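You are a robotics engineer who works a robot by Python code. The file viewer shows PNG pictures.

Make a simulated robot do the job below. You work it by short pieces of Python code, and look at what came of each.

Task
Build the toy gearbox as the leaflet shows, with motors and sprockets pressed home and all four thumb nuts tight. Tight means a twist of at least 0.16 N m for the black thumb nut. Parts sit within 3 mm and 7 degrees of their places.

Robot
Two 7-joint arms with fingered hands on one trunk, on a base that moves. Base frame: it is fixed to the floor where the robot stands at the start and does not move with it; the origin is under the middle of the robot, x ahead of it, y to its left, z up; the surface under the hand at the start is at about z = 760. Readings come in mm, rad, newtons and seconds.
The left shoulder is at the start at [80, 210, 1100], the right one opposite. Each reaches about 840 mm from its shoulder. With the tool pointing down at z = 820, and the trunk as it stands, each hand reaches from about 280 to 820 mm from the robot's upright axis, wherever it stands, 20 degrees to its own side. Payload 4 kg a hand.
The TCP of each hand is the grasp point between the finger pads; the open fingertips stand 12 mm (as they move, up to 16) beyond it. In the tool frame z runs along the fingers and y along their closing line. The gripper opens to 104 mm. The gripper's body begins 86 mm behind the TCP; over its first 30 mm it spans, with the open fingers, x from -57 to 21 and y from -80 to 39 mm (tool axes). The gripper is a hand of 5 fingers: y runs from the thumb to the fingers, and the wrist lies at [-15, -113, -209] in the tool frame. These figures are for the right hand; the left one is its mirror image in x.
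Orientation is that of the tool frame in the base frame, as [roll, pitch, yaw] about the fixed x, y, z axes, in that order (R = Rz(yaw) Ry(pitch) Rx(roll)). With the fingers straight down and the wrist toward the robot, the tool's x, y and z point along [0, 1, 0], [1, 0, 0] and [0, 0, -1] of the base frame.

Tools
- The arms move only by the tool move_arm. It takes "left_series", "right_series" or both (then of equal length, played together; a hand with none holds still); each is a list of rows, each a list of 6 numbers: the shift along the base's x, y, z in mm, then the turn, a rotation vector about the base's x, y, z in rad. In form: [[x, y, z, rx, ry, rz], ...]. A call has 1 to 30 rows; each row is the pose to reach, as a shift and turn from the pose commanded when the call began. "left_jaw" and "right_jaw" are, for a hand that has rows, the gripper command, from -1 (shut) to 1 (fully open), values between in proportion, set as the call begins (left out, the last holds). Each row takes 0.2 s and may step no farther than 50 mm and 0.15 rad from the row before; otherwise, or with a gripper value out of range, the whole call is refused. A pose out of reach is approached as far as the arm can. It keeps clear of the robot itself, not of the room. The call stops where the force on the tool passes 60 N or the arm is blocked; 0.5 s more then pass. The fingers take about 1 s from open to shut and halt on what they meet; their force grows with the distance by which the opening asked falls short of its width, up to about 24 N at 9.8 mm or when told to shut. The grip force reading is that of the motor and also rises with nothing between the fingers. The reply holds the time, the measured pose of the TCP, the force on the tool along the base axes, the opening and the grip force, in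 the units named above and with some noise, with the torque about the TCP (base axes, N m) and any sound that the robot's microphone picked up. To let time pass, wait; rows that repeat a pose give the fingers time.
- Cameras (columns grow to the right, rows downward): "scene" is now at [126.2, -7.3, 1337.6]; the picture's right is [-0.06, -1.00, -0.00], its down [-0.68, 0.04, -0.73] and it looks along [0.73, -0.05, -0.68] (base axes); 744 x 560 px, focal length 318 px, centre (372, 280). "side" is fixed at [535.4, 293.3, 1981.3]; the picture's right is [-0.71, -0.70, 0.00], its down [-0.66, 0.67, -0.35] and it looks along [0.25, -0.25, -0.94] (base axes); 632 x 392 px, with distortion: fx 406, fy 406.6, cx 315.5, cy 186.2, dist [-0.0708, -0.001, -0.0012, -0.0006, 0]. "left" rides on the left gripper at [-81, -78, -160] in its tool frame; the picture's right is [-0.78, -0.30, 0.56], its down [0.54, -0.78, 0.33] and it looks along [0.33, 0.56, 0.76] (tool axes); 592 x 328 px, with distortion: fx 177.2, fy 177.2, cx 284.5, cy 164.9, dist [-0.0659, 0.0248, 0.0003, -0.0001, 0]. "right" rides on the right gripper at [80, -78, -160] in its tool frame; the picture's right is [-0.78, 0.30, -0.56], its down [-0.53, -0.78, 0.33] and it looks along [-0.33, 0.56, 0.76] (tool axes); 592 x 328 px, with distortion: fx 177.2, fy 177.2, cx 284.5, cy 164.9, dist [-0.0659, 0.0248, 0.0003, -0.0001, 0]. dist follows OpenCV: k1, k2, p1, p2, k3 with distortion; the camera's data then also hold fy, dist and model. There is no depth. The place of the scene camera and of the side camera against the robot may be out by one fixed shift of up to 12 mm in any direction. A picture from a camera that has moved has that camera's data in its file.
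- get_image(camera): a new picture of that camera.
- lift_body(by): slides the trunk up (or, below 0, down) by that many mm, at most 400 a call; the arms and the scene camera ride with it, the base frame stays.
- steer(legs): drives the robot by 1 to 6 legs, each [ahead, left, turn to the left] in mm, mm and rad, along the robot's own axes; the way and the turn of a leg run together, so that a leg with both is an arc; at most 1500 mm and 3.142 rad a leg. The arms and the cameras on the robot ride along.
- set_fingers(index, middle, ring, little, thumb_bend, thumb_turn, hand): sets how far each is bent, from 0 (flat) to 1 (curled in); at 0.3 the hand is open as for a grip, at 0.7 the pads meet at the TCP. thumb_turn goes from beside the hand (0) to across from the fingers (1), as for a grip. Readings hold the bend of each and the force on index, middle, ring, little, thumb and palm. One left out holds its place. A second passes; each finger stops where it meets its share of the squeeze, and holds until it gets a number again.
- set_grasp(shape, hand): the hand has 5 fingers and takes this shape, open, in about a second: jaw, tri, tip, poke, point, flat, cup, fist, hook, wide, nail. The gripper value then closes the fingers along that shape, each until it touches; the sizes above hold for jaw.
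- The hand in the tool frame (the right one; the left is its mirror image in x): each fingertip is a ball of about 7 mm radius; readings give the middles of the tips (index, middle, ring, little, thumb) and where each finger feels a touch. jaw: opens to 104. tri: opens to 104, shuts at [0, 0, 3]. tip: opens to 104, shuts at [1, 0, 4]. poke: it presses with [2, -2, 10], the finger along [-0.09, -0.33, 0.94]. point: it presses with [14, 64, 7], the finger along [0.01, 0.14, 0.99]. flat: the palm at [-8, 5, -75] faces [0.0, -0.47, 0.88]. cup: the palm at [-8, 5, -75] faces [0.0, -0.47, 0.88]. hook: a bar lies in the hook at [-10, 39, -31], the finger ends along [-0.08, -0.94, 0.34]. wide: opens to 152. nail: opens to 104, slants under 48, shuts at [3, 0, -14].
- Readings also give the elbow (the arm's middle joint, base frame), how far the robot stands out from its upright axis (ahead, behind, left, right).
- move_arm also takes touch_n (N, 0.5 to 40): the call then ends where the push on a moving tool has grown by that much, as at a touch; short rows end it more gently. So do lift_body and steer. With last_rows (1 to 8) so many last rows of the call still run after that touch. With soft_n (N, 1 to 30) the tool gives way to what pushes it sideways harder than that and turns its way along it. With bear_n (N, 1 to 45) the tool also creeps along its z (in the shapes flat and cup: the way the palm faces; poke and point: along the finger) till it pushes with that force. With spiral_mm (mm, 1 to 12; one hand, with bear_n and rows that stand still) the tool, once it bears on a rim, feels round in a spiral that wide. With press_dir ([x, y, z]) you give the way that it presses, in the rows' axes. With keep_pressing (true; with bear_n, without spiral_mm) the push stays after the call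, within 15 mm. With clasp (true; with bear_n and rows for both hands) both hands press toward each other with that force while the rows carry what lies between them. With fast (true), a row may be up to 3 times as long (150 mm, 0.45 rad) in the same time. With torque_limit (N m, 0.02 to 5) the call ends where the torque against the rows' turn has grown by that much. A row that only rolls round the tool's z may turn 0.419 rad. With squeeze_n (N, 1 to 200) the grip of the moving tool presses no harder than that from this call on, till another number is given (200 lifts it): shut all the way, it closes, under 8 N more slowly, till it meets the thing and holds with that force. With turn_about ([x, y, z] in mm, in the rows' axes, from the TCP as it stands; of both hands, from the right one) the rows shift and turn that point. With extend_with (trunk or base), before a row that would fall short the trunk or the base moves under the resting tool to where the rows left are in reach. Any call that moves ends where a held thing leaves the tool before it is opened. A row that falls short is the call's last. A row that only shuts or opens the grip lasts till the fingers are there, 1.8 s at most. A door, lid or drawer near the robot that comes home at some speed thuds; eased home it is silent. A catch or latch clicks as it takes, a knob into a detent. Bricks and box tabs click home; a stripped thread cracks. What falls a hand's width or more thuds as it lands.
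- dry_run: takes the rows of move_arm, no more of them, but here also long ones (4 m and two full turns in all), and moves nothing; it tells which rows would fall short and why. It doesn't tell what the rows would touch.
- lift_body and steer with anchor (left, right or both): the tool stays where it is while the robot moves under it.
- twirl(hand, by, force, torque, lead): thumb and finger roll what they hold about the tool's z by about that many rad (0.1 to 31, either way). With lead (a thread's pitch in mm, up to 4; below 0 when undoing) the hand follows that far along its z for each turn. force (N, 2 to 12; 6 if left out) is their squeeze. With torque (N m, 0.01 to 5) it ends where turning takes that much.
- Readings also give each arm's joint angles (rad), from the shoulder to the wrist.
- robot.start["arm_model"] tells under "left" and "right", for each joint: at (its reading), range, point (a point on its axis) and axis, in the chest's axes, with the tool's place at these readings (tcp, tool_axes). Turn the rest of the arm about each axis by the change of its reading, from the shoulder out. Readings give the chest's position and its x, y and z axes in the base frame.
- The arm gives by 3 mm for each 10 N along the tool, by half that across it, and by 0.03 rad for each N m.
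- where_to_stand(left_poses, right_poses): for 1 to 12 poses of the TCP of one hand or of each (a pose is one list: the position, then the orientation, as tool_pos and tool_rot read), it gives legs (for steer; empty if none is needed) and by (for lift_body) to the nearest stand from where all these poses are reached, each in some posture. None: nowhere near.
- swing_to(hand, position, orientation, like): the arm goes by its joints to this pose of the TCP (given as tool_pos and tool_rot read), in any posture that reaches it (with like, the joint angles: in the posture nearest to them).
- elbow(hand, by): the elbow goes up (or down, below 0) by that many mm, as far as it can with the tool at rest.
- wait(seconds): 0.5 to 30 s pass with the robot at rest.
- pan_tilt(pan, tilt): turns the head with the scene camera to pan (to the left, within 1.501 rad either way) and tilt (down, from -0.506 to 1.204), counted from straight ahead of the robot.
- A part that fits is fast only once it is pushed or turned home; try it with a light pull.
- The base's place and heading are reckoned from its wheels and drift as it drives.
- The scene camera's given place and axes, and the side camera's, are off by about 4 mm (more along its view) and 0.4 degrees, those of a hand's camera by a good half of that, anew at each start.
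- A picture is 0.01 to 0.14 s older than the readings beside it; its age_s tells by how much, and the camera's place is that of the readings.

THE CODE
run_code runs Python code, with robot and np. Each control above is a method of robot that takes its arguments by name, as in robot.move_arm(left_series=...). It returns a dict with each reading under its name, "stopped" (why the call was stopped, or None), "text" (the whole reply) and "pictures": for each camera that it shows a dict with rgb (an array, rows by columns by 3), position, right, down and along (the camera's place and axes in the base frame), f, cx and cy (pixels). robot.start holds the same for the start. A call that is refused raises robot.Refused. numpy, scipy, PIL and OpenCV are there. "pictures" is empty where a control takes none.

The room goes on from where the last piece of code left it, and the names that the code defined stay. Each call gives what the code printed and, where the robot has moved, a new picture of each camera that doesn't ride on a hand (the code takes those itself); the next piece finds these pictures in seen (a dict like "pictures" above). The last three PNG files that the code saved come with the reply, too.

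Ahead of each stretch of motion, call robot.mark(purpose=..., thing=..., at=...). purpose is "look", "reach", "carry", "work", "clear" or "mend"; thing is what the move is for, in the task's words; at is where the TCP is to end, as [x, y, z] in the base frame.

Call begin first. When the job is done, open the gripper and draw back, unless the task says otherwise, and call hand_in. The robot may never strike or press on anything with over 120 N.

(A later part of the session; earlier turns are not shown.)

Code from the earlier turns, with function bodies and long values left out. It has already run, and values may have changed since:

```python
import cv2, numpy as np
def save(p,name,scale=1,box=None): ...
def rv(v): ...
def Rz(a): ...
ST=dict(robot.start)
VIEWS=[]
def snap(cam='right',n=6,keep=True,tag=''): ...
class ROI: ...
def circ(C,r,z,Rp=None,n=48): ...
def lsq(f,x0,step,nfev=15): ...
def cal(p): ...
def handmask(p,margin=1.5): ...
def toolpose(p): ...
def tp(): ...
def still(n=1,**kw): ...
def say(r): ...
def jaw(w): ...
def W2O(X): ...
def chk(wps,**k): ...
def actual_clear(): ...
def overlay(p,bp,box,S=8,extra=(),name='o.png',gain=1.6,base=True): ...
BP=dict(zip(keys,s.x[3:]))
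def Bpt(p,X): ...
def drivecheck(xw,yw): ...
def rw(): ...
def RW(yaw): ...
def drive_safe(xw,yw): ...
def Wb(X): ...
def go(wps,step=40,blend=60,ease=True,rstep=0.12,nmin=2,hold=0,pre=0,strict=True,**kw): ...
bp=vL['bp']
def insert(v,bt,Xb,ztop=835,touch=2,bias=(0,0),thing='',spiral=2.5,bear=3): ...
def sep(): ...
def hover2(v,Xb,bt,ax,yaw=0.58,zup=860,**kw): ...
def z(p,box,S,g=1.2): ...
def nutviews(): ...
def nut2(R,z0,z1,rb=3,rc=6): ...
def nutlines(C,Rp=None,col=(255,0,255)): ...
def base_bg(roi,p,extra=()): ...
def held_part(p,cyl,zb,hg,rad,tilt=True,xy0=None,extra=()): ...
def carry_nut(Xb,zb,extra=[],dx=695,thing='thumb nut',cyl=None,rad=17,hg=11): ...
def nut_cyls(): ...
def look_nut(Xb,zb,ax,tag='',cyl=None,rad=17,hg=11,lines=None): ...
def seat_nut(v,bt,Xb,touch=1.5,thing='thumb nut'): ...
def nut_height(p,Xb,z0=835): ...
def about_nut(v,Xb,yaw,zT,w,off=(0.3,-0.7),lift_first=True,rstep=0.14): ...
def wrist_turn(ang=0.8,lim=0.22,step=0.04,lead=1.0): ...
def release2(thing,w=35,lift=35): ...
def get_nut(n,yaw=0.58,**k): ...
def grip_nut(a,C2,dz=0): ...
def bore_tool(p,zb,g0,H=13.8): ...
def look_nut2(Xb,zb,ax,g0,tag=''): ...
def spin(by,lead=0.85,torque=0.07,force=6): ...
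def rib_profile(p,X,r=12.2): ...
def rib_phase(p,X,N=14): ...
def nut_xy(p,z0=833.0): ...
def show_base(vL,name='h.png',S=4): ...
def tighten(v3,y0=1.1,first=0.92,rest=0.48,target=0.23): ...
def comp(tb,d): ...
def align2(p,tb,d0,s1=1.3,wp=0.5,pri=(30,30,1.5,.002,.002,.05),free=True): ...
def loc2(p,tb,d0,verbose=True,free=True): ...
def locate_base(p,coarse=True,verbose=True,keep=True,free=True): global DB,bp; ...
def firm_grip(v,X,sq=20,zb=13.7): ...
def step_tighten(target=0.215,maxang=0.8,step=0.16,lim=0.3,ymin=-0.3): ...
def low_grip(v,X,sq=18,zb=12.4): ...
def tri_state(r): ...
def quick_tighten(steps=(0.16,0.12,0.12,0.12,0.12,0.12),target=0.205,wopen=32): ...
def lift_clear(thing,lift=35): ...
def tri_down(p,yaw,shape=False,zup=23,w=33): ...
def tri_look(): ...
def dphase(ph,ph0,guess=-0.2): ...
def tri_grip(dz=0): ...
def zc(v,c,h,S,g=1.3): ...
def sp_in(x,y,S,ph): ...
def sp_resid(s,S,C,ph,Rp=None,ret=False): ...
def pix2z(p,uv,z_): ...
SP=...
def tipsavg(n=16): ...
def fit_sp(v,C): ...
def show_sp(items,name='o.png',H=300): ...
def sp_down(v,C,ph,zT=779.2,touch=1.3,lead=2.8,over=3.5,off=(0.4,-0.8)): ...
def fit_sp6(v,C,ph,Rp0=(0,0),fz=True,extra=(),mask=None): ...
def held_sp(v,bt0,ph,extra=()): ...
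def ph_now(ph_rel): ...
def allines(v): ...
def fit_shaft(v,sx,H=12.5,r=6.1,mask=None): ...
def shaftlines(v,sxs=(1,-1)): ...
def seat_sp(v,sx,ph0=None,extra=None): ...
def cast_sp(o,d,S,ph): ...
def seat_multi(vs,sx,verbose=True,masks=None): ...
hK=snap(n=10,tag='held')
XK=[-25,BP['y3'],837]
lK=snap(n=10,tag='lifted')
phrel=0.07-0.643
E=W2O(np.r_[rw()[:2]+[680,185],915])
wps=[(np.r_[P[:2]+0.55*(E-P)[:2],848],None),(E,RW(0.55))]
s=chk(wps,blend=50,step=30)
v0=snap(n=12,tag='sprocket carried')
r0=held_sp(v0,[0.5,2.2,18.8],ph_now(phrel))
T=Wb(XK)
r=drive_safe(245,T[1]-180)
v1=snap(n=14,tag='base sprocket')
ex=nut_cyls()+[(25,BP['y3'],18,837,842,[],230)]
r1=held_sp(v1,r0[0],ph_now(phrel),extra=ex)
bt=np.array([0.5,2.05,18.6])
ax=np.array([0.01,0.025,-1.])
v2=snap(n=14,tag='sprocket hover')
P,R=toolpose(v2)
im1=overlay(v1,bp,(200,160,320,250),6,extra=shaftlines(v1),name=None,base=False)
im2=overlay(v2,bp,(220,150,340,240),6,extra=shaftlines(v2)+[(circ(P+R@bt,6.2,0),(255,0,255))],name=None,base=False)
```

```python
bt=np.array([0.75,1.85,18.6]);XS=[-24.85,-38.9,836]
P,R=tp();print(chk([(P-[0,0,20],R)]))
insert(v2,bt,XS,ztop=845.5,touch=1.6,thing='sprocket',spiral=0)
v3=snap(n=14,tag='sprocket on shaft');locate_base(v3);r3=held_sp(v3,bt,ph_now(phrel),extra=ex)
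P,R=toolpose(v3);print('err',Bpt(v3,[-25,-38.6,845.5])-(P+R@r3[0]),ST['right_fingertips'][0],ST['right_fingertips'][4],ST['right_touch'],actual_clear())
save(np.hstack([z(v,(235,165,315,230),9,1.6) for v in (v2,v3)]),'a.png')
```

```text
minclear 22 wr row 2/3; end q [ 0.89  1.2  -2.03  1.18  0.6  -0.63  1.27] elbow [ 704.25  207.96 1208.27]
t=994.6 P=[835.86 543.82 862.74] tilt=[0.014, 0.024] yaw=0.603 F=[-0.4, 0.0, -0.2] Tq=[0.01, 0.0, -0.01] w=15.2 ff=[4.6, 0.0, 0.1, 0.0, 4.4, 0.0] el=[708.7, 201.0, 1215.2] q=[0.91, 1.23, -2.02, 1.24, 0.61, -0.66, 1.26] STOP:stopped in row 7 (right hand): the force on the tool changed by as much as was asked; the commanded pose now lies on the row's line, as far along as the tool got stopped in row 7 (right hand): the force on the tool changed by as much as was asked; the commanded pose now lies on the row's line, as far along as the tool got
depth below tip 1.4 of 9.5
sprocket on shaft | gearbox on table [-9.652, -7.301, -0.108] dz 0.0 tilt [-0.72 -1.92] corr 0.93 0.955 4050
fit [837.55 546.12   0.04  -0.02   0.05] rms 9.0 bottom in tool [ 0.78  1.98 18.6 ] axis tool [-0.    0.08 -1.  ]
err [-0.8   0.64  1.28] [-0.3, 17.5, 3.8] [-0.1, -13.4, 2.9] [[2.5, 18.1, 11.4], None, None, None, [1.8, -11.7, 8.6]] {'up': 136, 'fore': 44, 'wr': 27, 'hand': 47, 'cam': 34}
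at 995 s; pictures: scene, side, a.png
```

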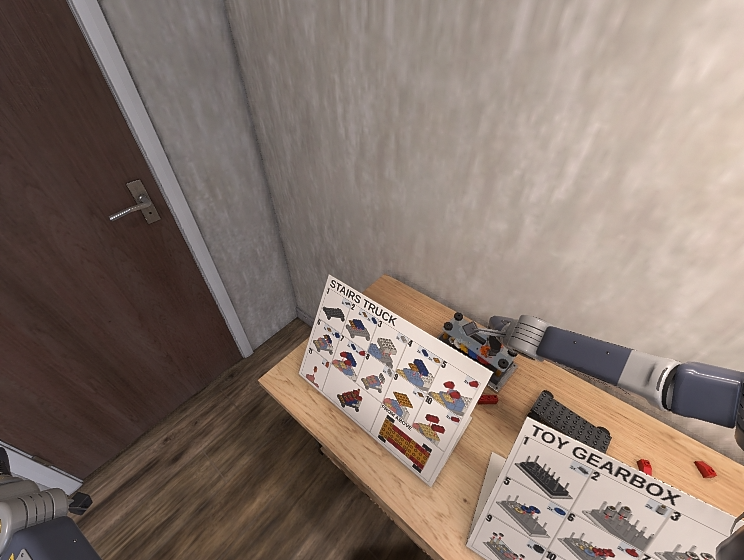

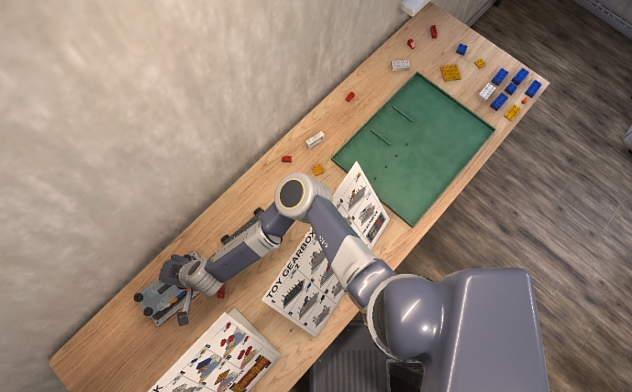

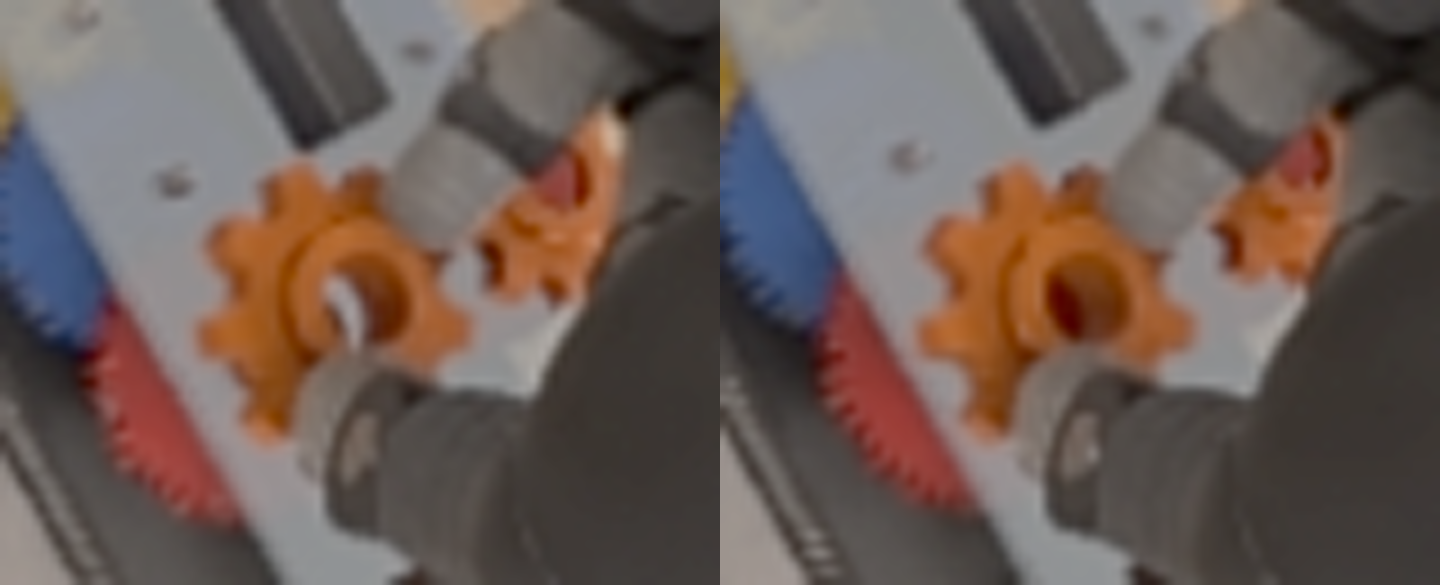

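```python
P,R=toolpose(v3);d=np.array([-0.4,0.3,0])
robot.mark(purpose='work',thing='sprocket',at=list(P+d-[0,0,10]))
r=say(robot.move_arm(right_series=[list(map(float,np.r_[d[:2],-z_,0,0,0])) for z_ in (0.4,1.4,2.4,3.4,4.4)],touch_n=3))
if not r['stopped'] and P[2]-tp()[0][2]>2.8:
    r=say(robot.move_arm(right_series=[[0,0,-float(z_),0,0,0] for z_ in list(np.arange(1.2,9.7,1.2))+[9.6,9.6]],touch_n=8))
v4=snap(n=14,tag='sprocket on shaft');locate_base(v4);r4=held_sp(v4,bt,ph_now(phrel),extra=ex)
P,R=toolpose(v4);print('err',Bpt(v4,[-25,-38.6,845.5])-(P+R@r4[0]),ST['right_fingertips'][0],ST['right_fingertips'][4],ST['right_touch'],actual_clear())
save(np.hstack([z(v,(235,165,315,230),9,1.6) for v in (v3,v4)]),'a.png')
```

```text
t=996.1 P=[836.58 543.78 859.3 ] tilt=[0.013, 0.023] yaw=0.602 F=[1.1, -0.2, 1.9] Tq=[0.03, -0.05, 0.0] w=15.3 ff=[5.2, 0.0, 0.0, 0.0, 4.7, 0.1] el=[707.9, 202.6, 1215.9] q=[0.91, 1.22, -2.02, 1.23, 0.61, -0.65, 1.26]  
t=998.2 P=[836.44 544.42 852.52] tilt=[0.015, 0.027] yaw=0.602 F=[2.3, -1.1, 7.2] Tq=[0.01, -0.03, -0.05] w=14.6 ff=[10.7, 0.1, 0.0, 0.1, 9.0, 0.0] el=[703.9, 202.9, 1208.9] q=[0.9, 1.2, -2.02, 1.21, 0.58, -0.64, 1.27]  heard: snap
sprocket on shaft | gearbox on table [-9.651, -7.337, -0.107] dz 0.25 tilt [-0.76  0.26] corr 0.926 0.951 4050
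fit [838.64 546.94   0.11  -0.05  -0.04] rms 9.0 bottom in tool [ 0.29  2.76 18.61] axis tool [ 0.08  0.02 -1.  ]
err [-2.38  0.65 11.8 ] [0.7, 16.4, 3.8] [-0.4, -12.7, 2.4] [[-0.5, 17.6, 11.1], None, None, None, [-0.1, -12.8, 10.1]] {'up': 127, 'fore': 39, 'wr': 22, 'hand': 42, 'cam': 35}
at 998 s; pictures: scene, side, a.png
```

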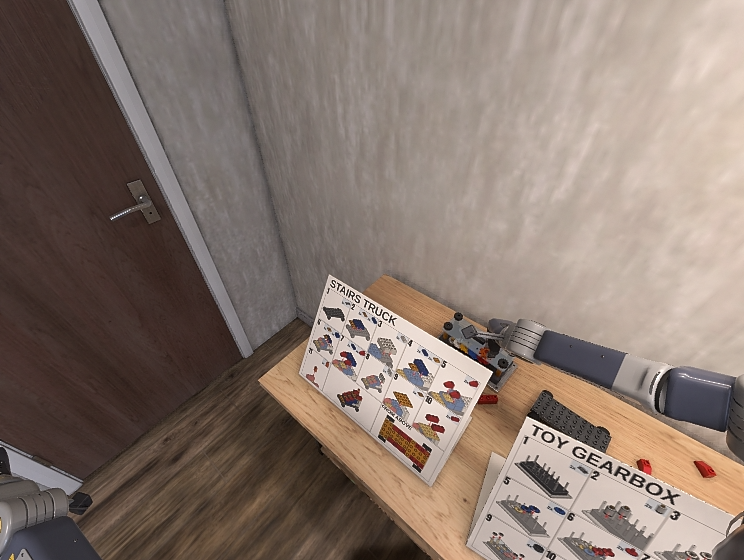

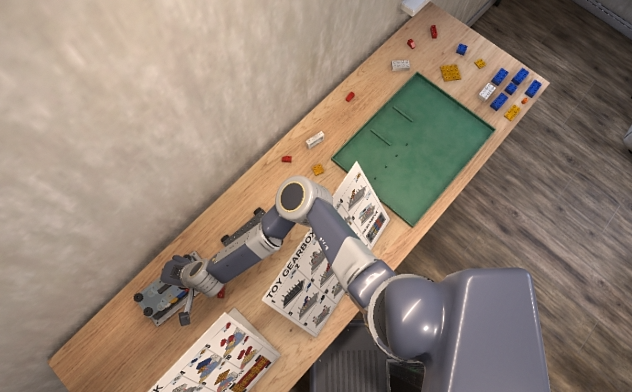

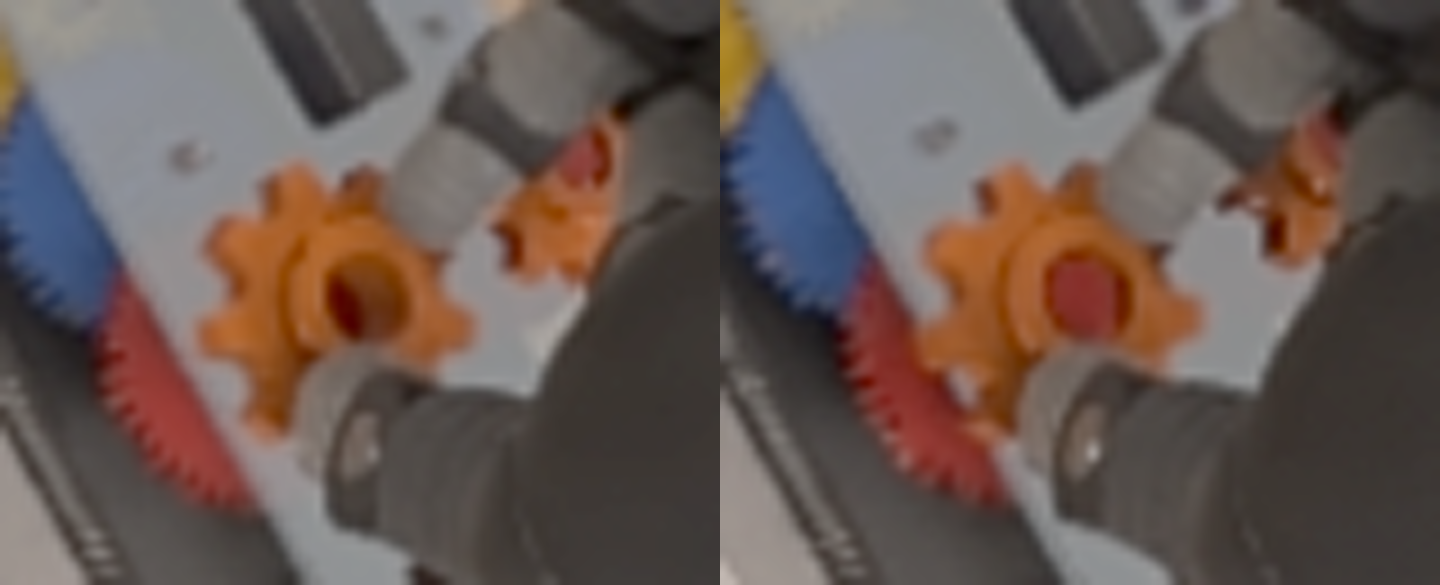

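```python
r=say(robot.move_arm(right_series=[[0,0,z_,0,0,0] for z_ in (2.2,4.0,5.3,5.3,5.3)]));print(r.get('right_mean force'),ST['right_fingertips'][0],ST['right_fingertips'][4],r.get('right_touch'))
v6=snap(n=10,tag='sprocket pulled')
P,R=tp();E=W2O(np.r_[rw()[:2]+[690,215],935]);robot.mark(purpose='clear',thing='sprocket',at=list(E))
say(still(1,right_jaw=jaw(22)))
wps=[(P+[0,0,30],R),(E,RW(0.58))];print(chk(wps,step=34,blend=18))
say(go(wps,step=34,blend=18));print(actual_clear())
v7=snap(n=24,tag='left');locate_base(v7)
save(np.hstack([z(v,(235,165,315,230),9,1.6) for v in (v4,v6)]),'a.png');save(z(v7,(150,120,320,310),5,1.5),'b.png')
```

```text
t=999.3 P=[835.32 543.44 852.24] tilt=[0.013, 0.025] yaw=0.601 F=[2.8, 0.2, -1.5] Tq=[0.03, -0.08, -0.01] w=14.5 ff=[9.7, 0.1, 0.1, 0.0, 6.9, 0.0] el=[704.1, 202.7, 1206.6] q=[0.91, 1.2, -2.02, 1.22, 0.59, -0.65, 1.26]  
[2.79, 0.27, -1.12] [0.7, 16.4, 3.8] [-0.4, -12.7, 2.4] [[-0.1, 18.1, 13.0], None, None, None, [0.3, -13.4, 9.9]]
t=1000.9 P=[834.89 545.16 855.65] tilt=[0.014, 0.024] yaw=0.603 F=[-0.2, -0.1, 0.4] Tq=[0.0, -0.04, -0.06] w=21.8 ff=[0.1, 0.1, 0.0, 0.0, 0.0, 0.0] el=[704.1, 202.7, 1206.6] q=[0.91, 1.21, -2.02, 1.22, 0.59, -0.65, 1.26]  
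minclear 28 wr row 0/6; end q [ 0.79  1.4  -1.96  1.09  1.07 -0.64  0.87] elbow [ 718.4   235.34 1265.79]
t=1002.8 P=[877.49 580.49 934.39] tilt=[0.002, -0.001] yaw=0.679 F=[0.1, 0.7, 0.1] Tq=[-0.02, 0.03, 0.02] w=21.8 ff=[0.0, 0.0, 0.0, 0.0, 0.0, 0.0] el=[716.6, 234.5, 1269.8] q=[0.8, 1.41, -1.96, 1.11, 1.05, -0.65, 0.89]  
{'up': 190, 'fore': 128, 'wr': 111, 'hand': 129, 'cam': 100}
left | gearbox on table [-9.282, -7.197, -0.107] dz 0.43 tilt [ 2.   -2.04] corr 0.947 0.982 4050
at 1003 s; pictures: scene, side, a.png, b.png
```

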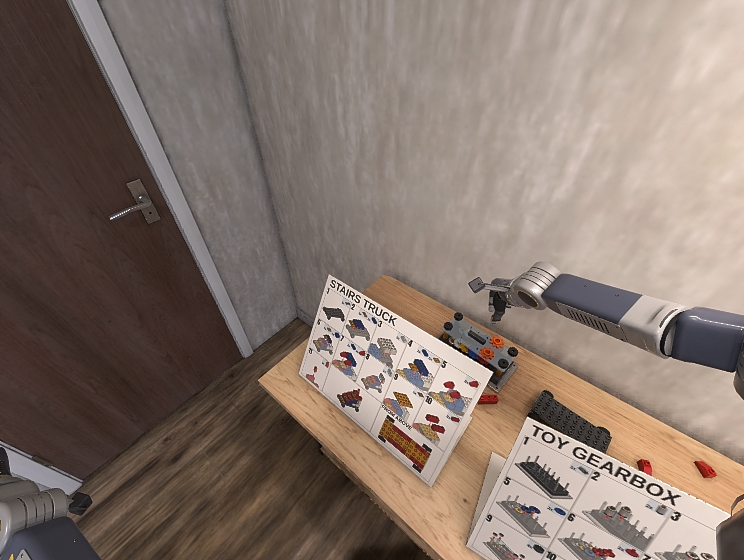

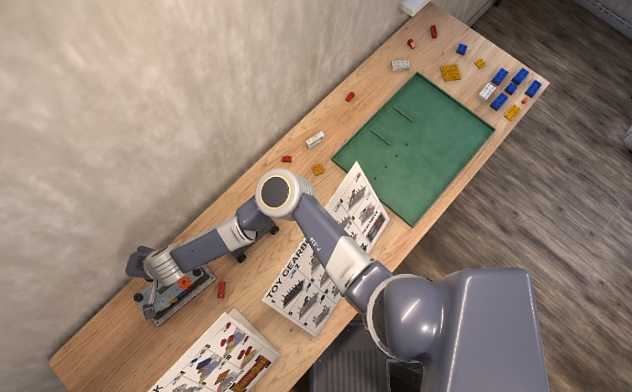

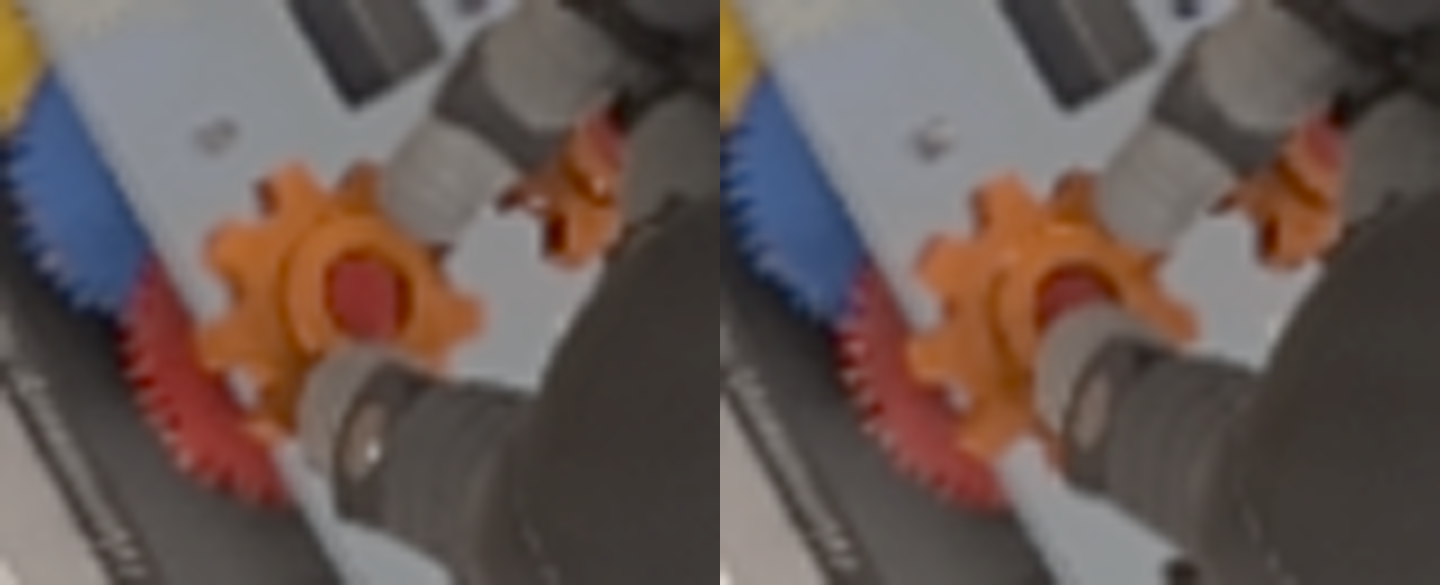

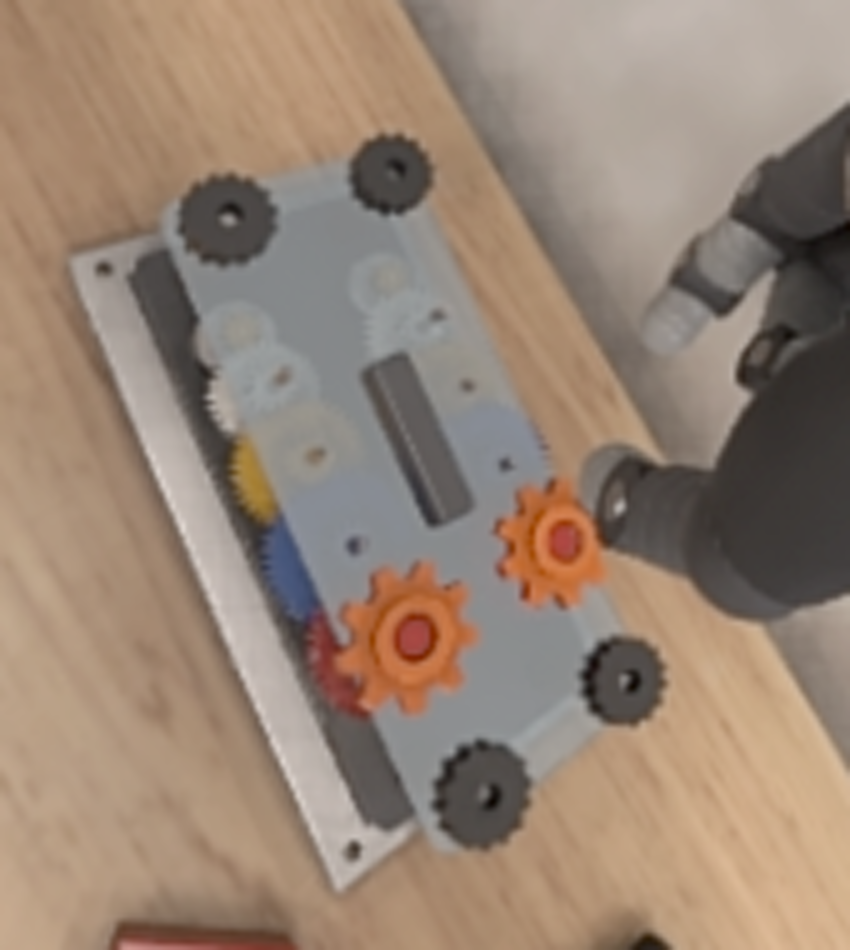

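```python
def seat_fixed(v,sx):
    C=Bpt(v,[25*sx,BP['y3'],837]);roi=ROI(cal(v),C+[0,0,4],25,ss=4,mask=handmask(v,2.0));base_bg(roi,v,nut_cyls()+[(-25*sx,BP['y3'],18,837,842,[],230)])
    def mk(x):
        Rb=Rz(v['bp'][2]);Rp=Rb@rv([x[3],x[4],0])@Rb.T;return dict(SP,sh=x[5]),Bpt(v,[25*sx+x[0],BP['y3']+x[1],837+4.5])-Rp@[0,0,4.5],x[2],Rp
    f=lambda x:sp_resid(roi,*mk(x));ph=min((np.sum(f([0,0,a,0,0,0])**2),a) for a in np.arange(0,0.69,0.07))[1]
    x,e=lsq(f,[0,0,ph,0,0,0],[.3,.3,.02,.03,.03,.5],30);print('sprocket',sx,'dxy at z=837',np.round(x[:2],1),'tilt deg',np.round(np.degrees(x[3:5]),1),'shaft over hub',round(x[5],1),'rms',round(e,1))
for sx in(1,-1): seat_fixed(v7,sx)
s0=robot.start['pictures']['side']['rgb'];s1=snap('side',n=10,keep=False)['rgb']
save(np.vstack([cv2.resize(a,None,fx=2,fy=2,interpolation=cv2.INTER_CUBIC) for a in (s0,s1)]),'a.png')
sc=snap('scene',n=16,keep=False);save(z(sc,(420,290,540,410),8,1.3),'b.png')
best=None
for i in (1,8,15,111,138,142): print(i,VIEWS[i]['position'])
save(np.hstack([cv2.resize(VIEWS[i]['rgb'],None,fx=1,fy=1) for i in (1,8)]),'c.png')
```

```text
sprocket 1 dxy at z=837 [ 0.7 -0.3] tilt deg [4.4 0.7] shaft over hub 0.1 rms 8.1
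sprocket -1 dxy at z=837 [ 0.6 -0.5] tilt deg [3.1 1.2] shaft over hub -0.7 rms 10.3
1 [ 334.  -175.4 1526.7]
8 [ 350.4  460.6 1526.3]
15 [ 331.2 -288.8 1524.6]
111 [ 330.8  372.4 1530.9]
138 [ 329.9 -364.5 1535.3]
142 [ 330.7 -363.9 1535. ]
at 1003 s; pictures: a.png, b.png, c.png
```

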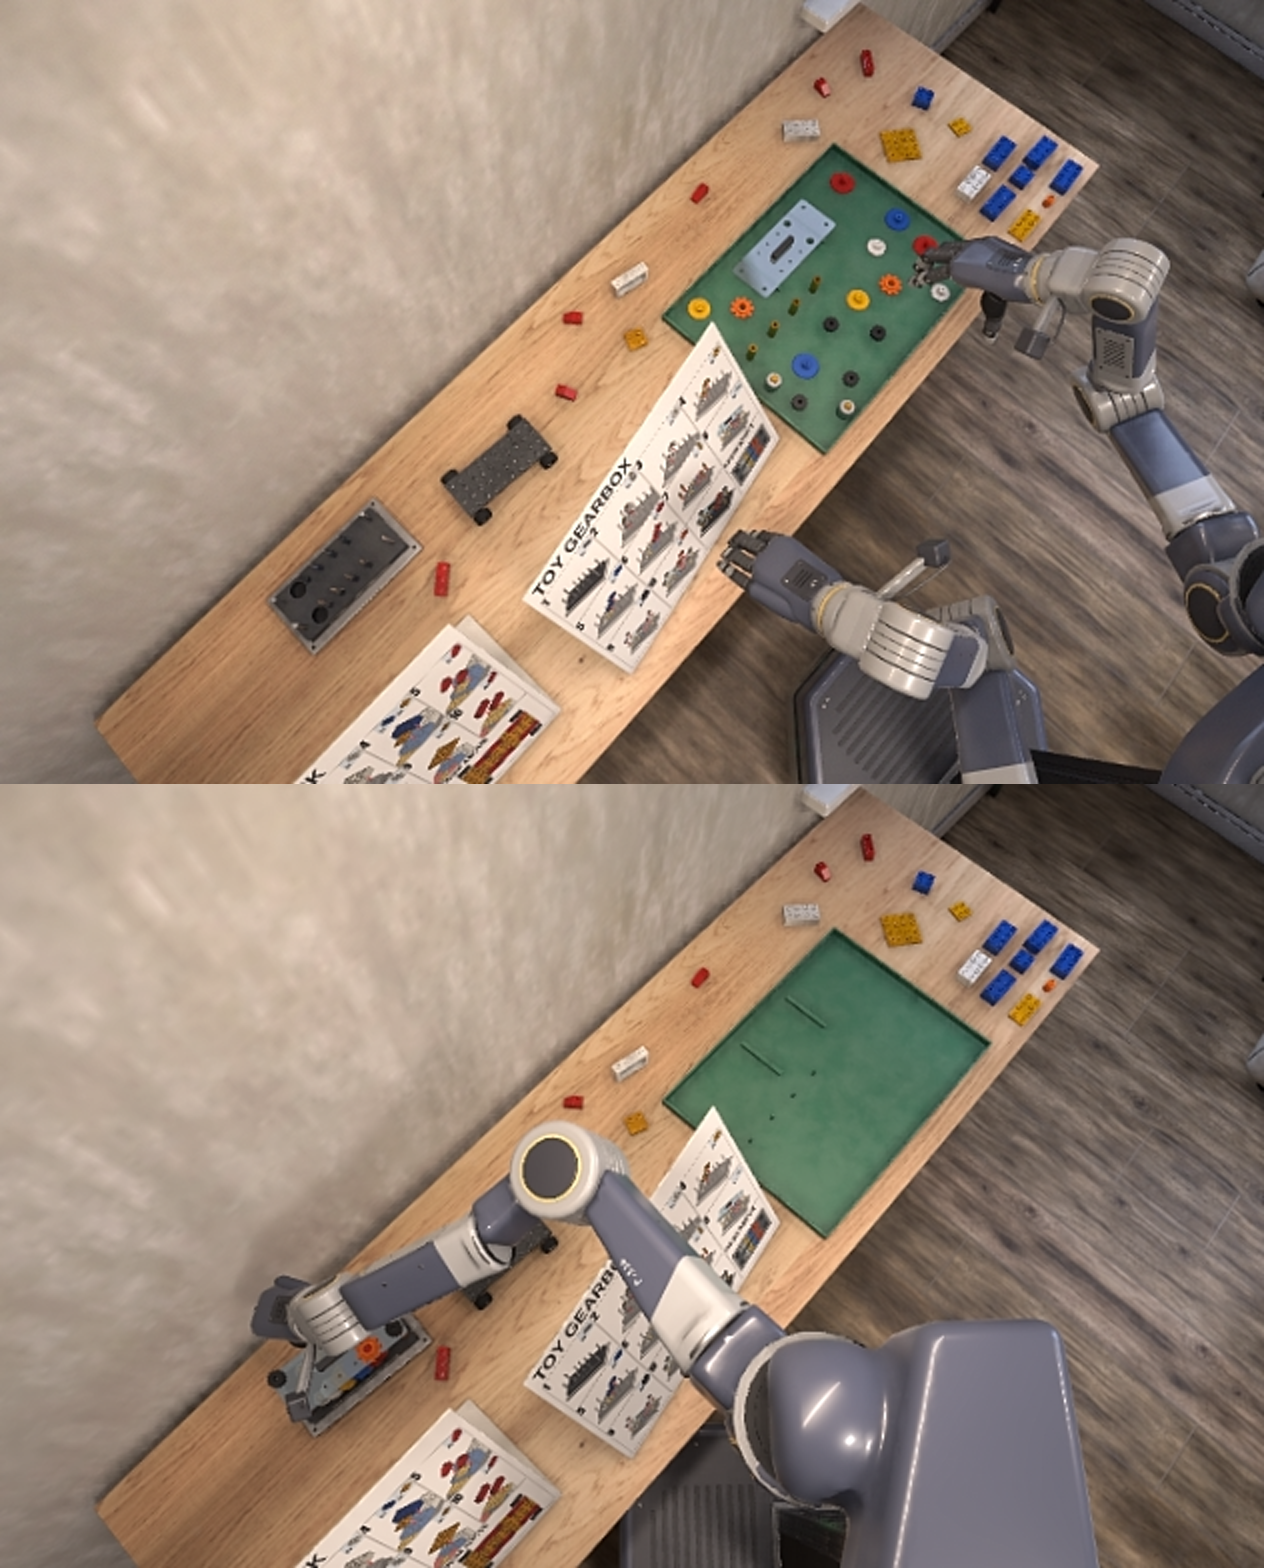

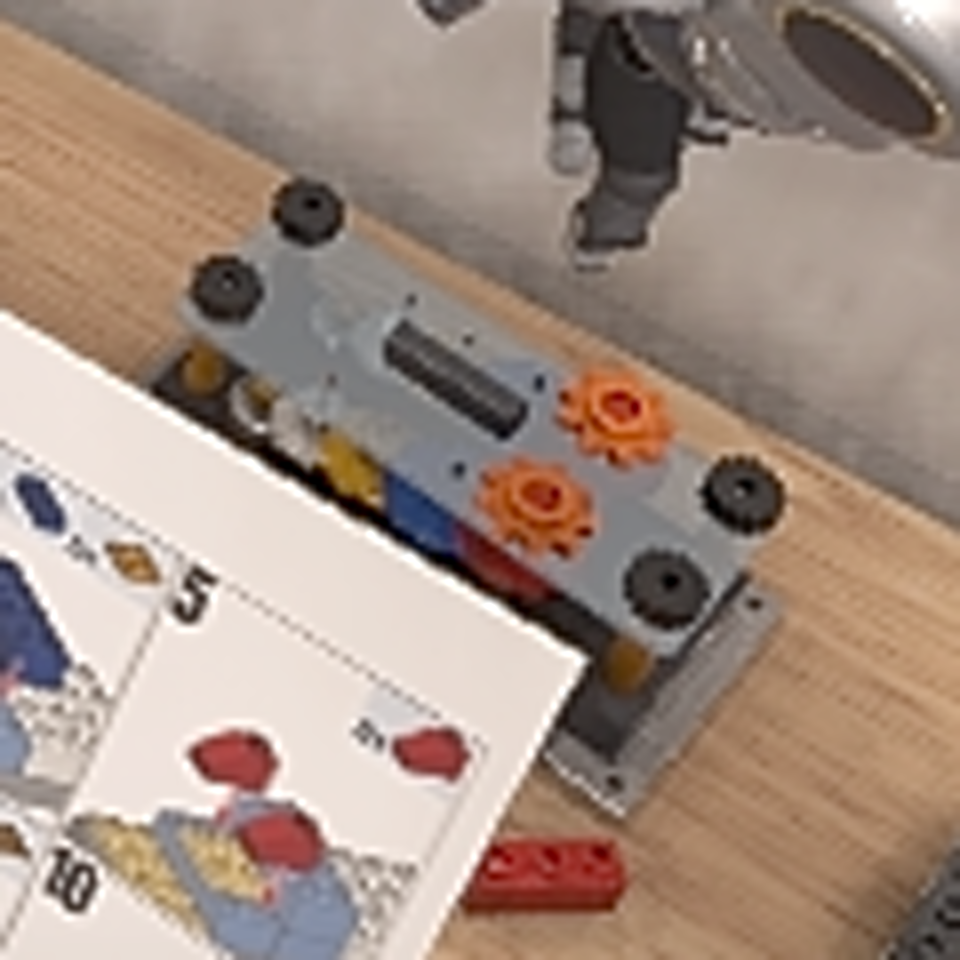

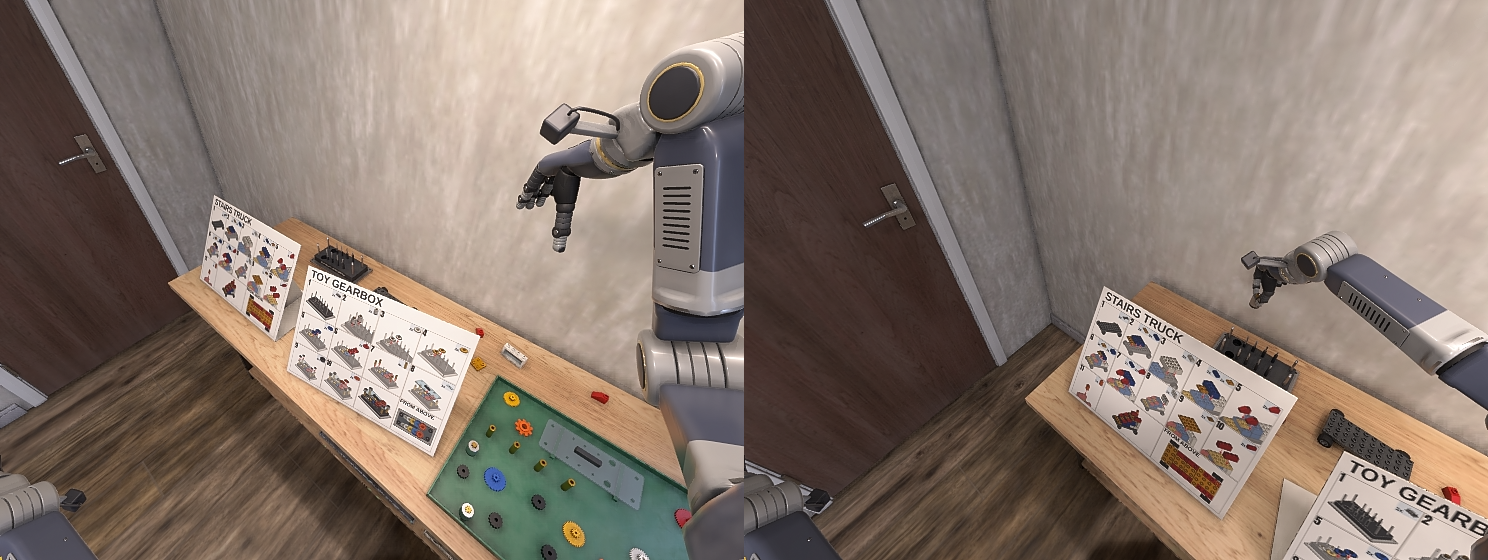

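```python
P,R=tp();E=W2O(np.r_[rw()[:2]+[665,205],1020]);robot.mark(purpose='clear',thing='toy gearbox',at=list(E))
wps=[(E,R)];s=chk(wps,step=34);print(s);assert float(s.split()[1])>40
r=say(go(wps,step=34,right_jaw=1));print(actual_clear())
vF=snap(n=20,tag='final');save(z(vF,(130,110,330,300),5,1.4),'b.png')
sc=snap('scene',n=12,keep=False);save(z(sc,(420,290,540,410),7,1.3),'a.png')
```

```text
minclear 104 cam row 0/5; end q [ 0.9   1.59 -1.89  1.35  1.13 -0.8   0.92] elbow [ 720.64  204.23 1320.37]
t=1004.4 P=[ 852.45  567.3  1017.12] tilt=[0.001, -0.001] yaw=0.678 F=[-0.6, -0.3, -0.2] Tq=[0.02, 0.02, 0.02] w=101.9 ff=[0.1, 0.0, 0.0, 0.1, 0.0, 0.0] el=[722.7, 200.6, 1319.0] q=[0.91, 1.59, -1.88, 1.37, 1.12, -0.8, 0.94]  
{'up': 238, 'fore': 180, 'wr': 163, 'hand': 152, 'cam': 146}
at 1004 s; pictures: scene, side, b.png, a.png
```

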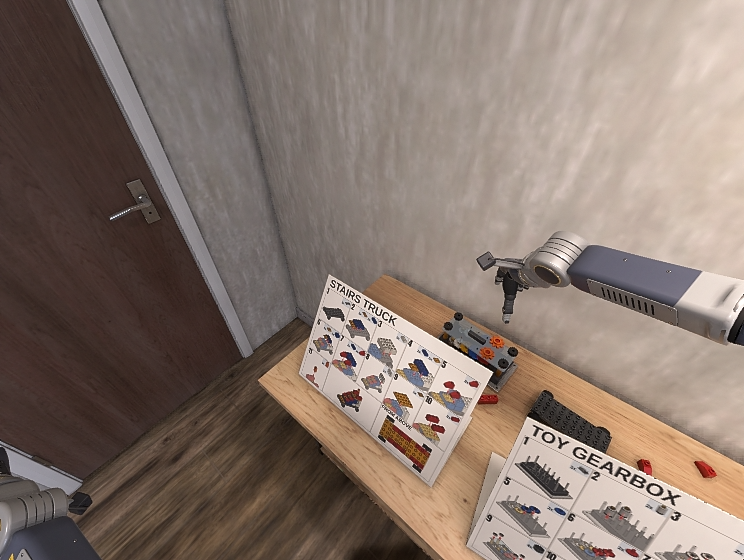

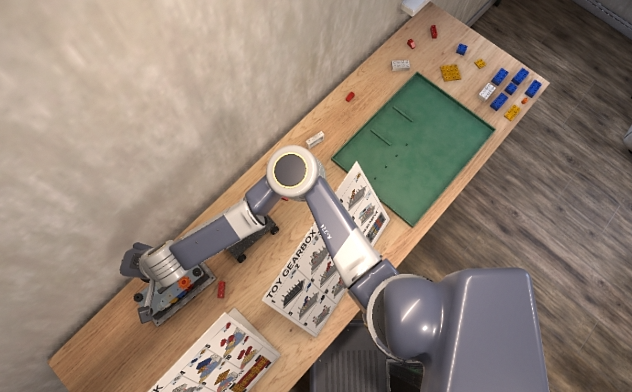

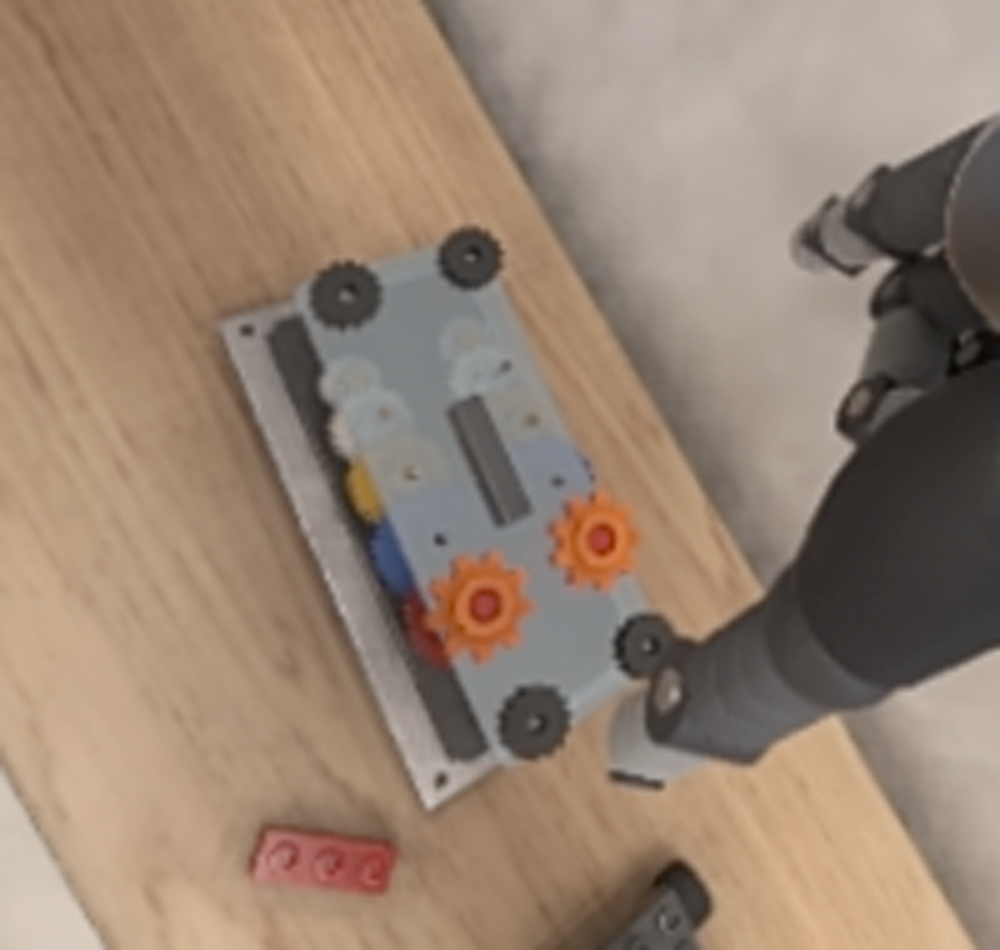

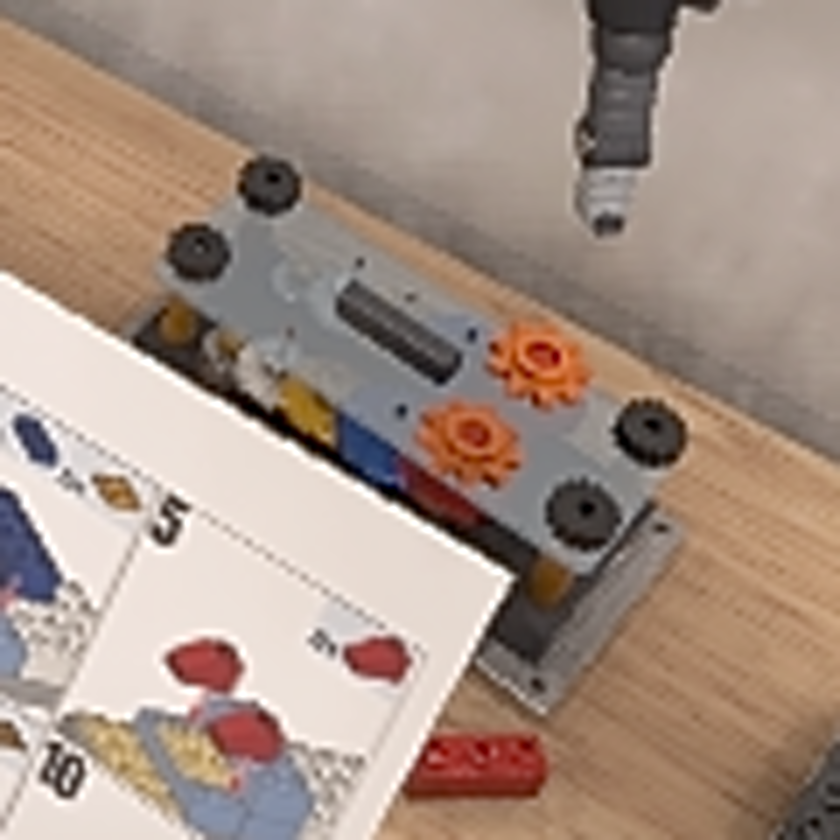

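Request:
hand_in()

```text
Handed in.
```

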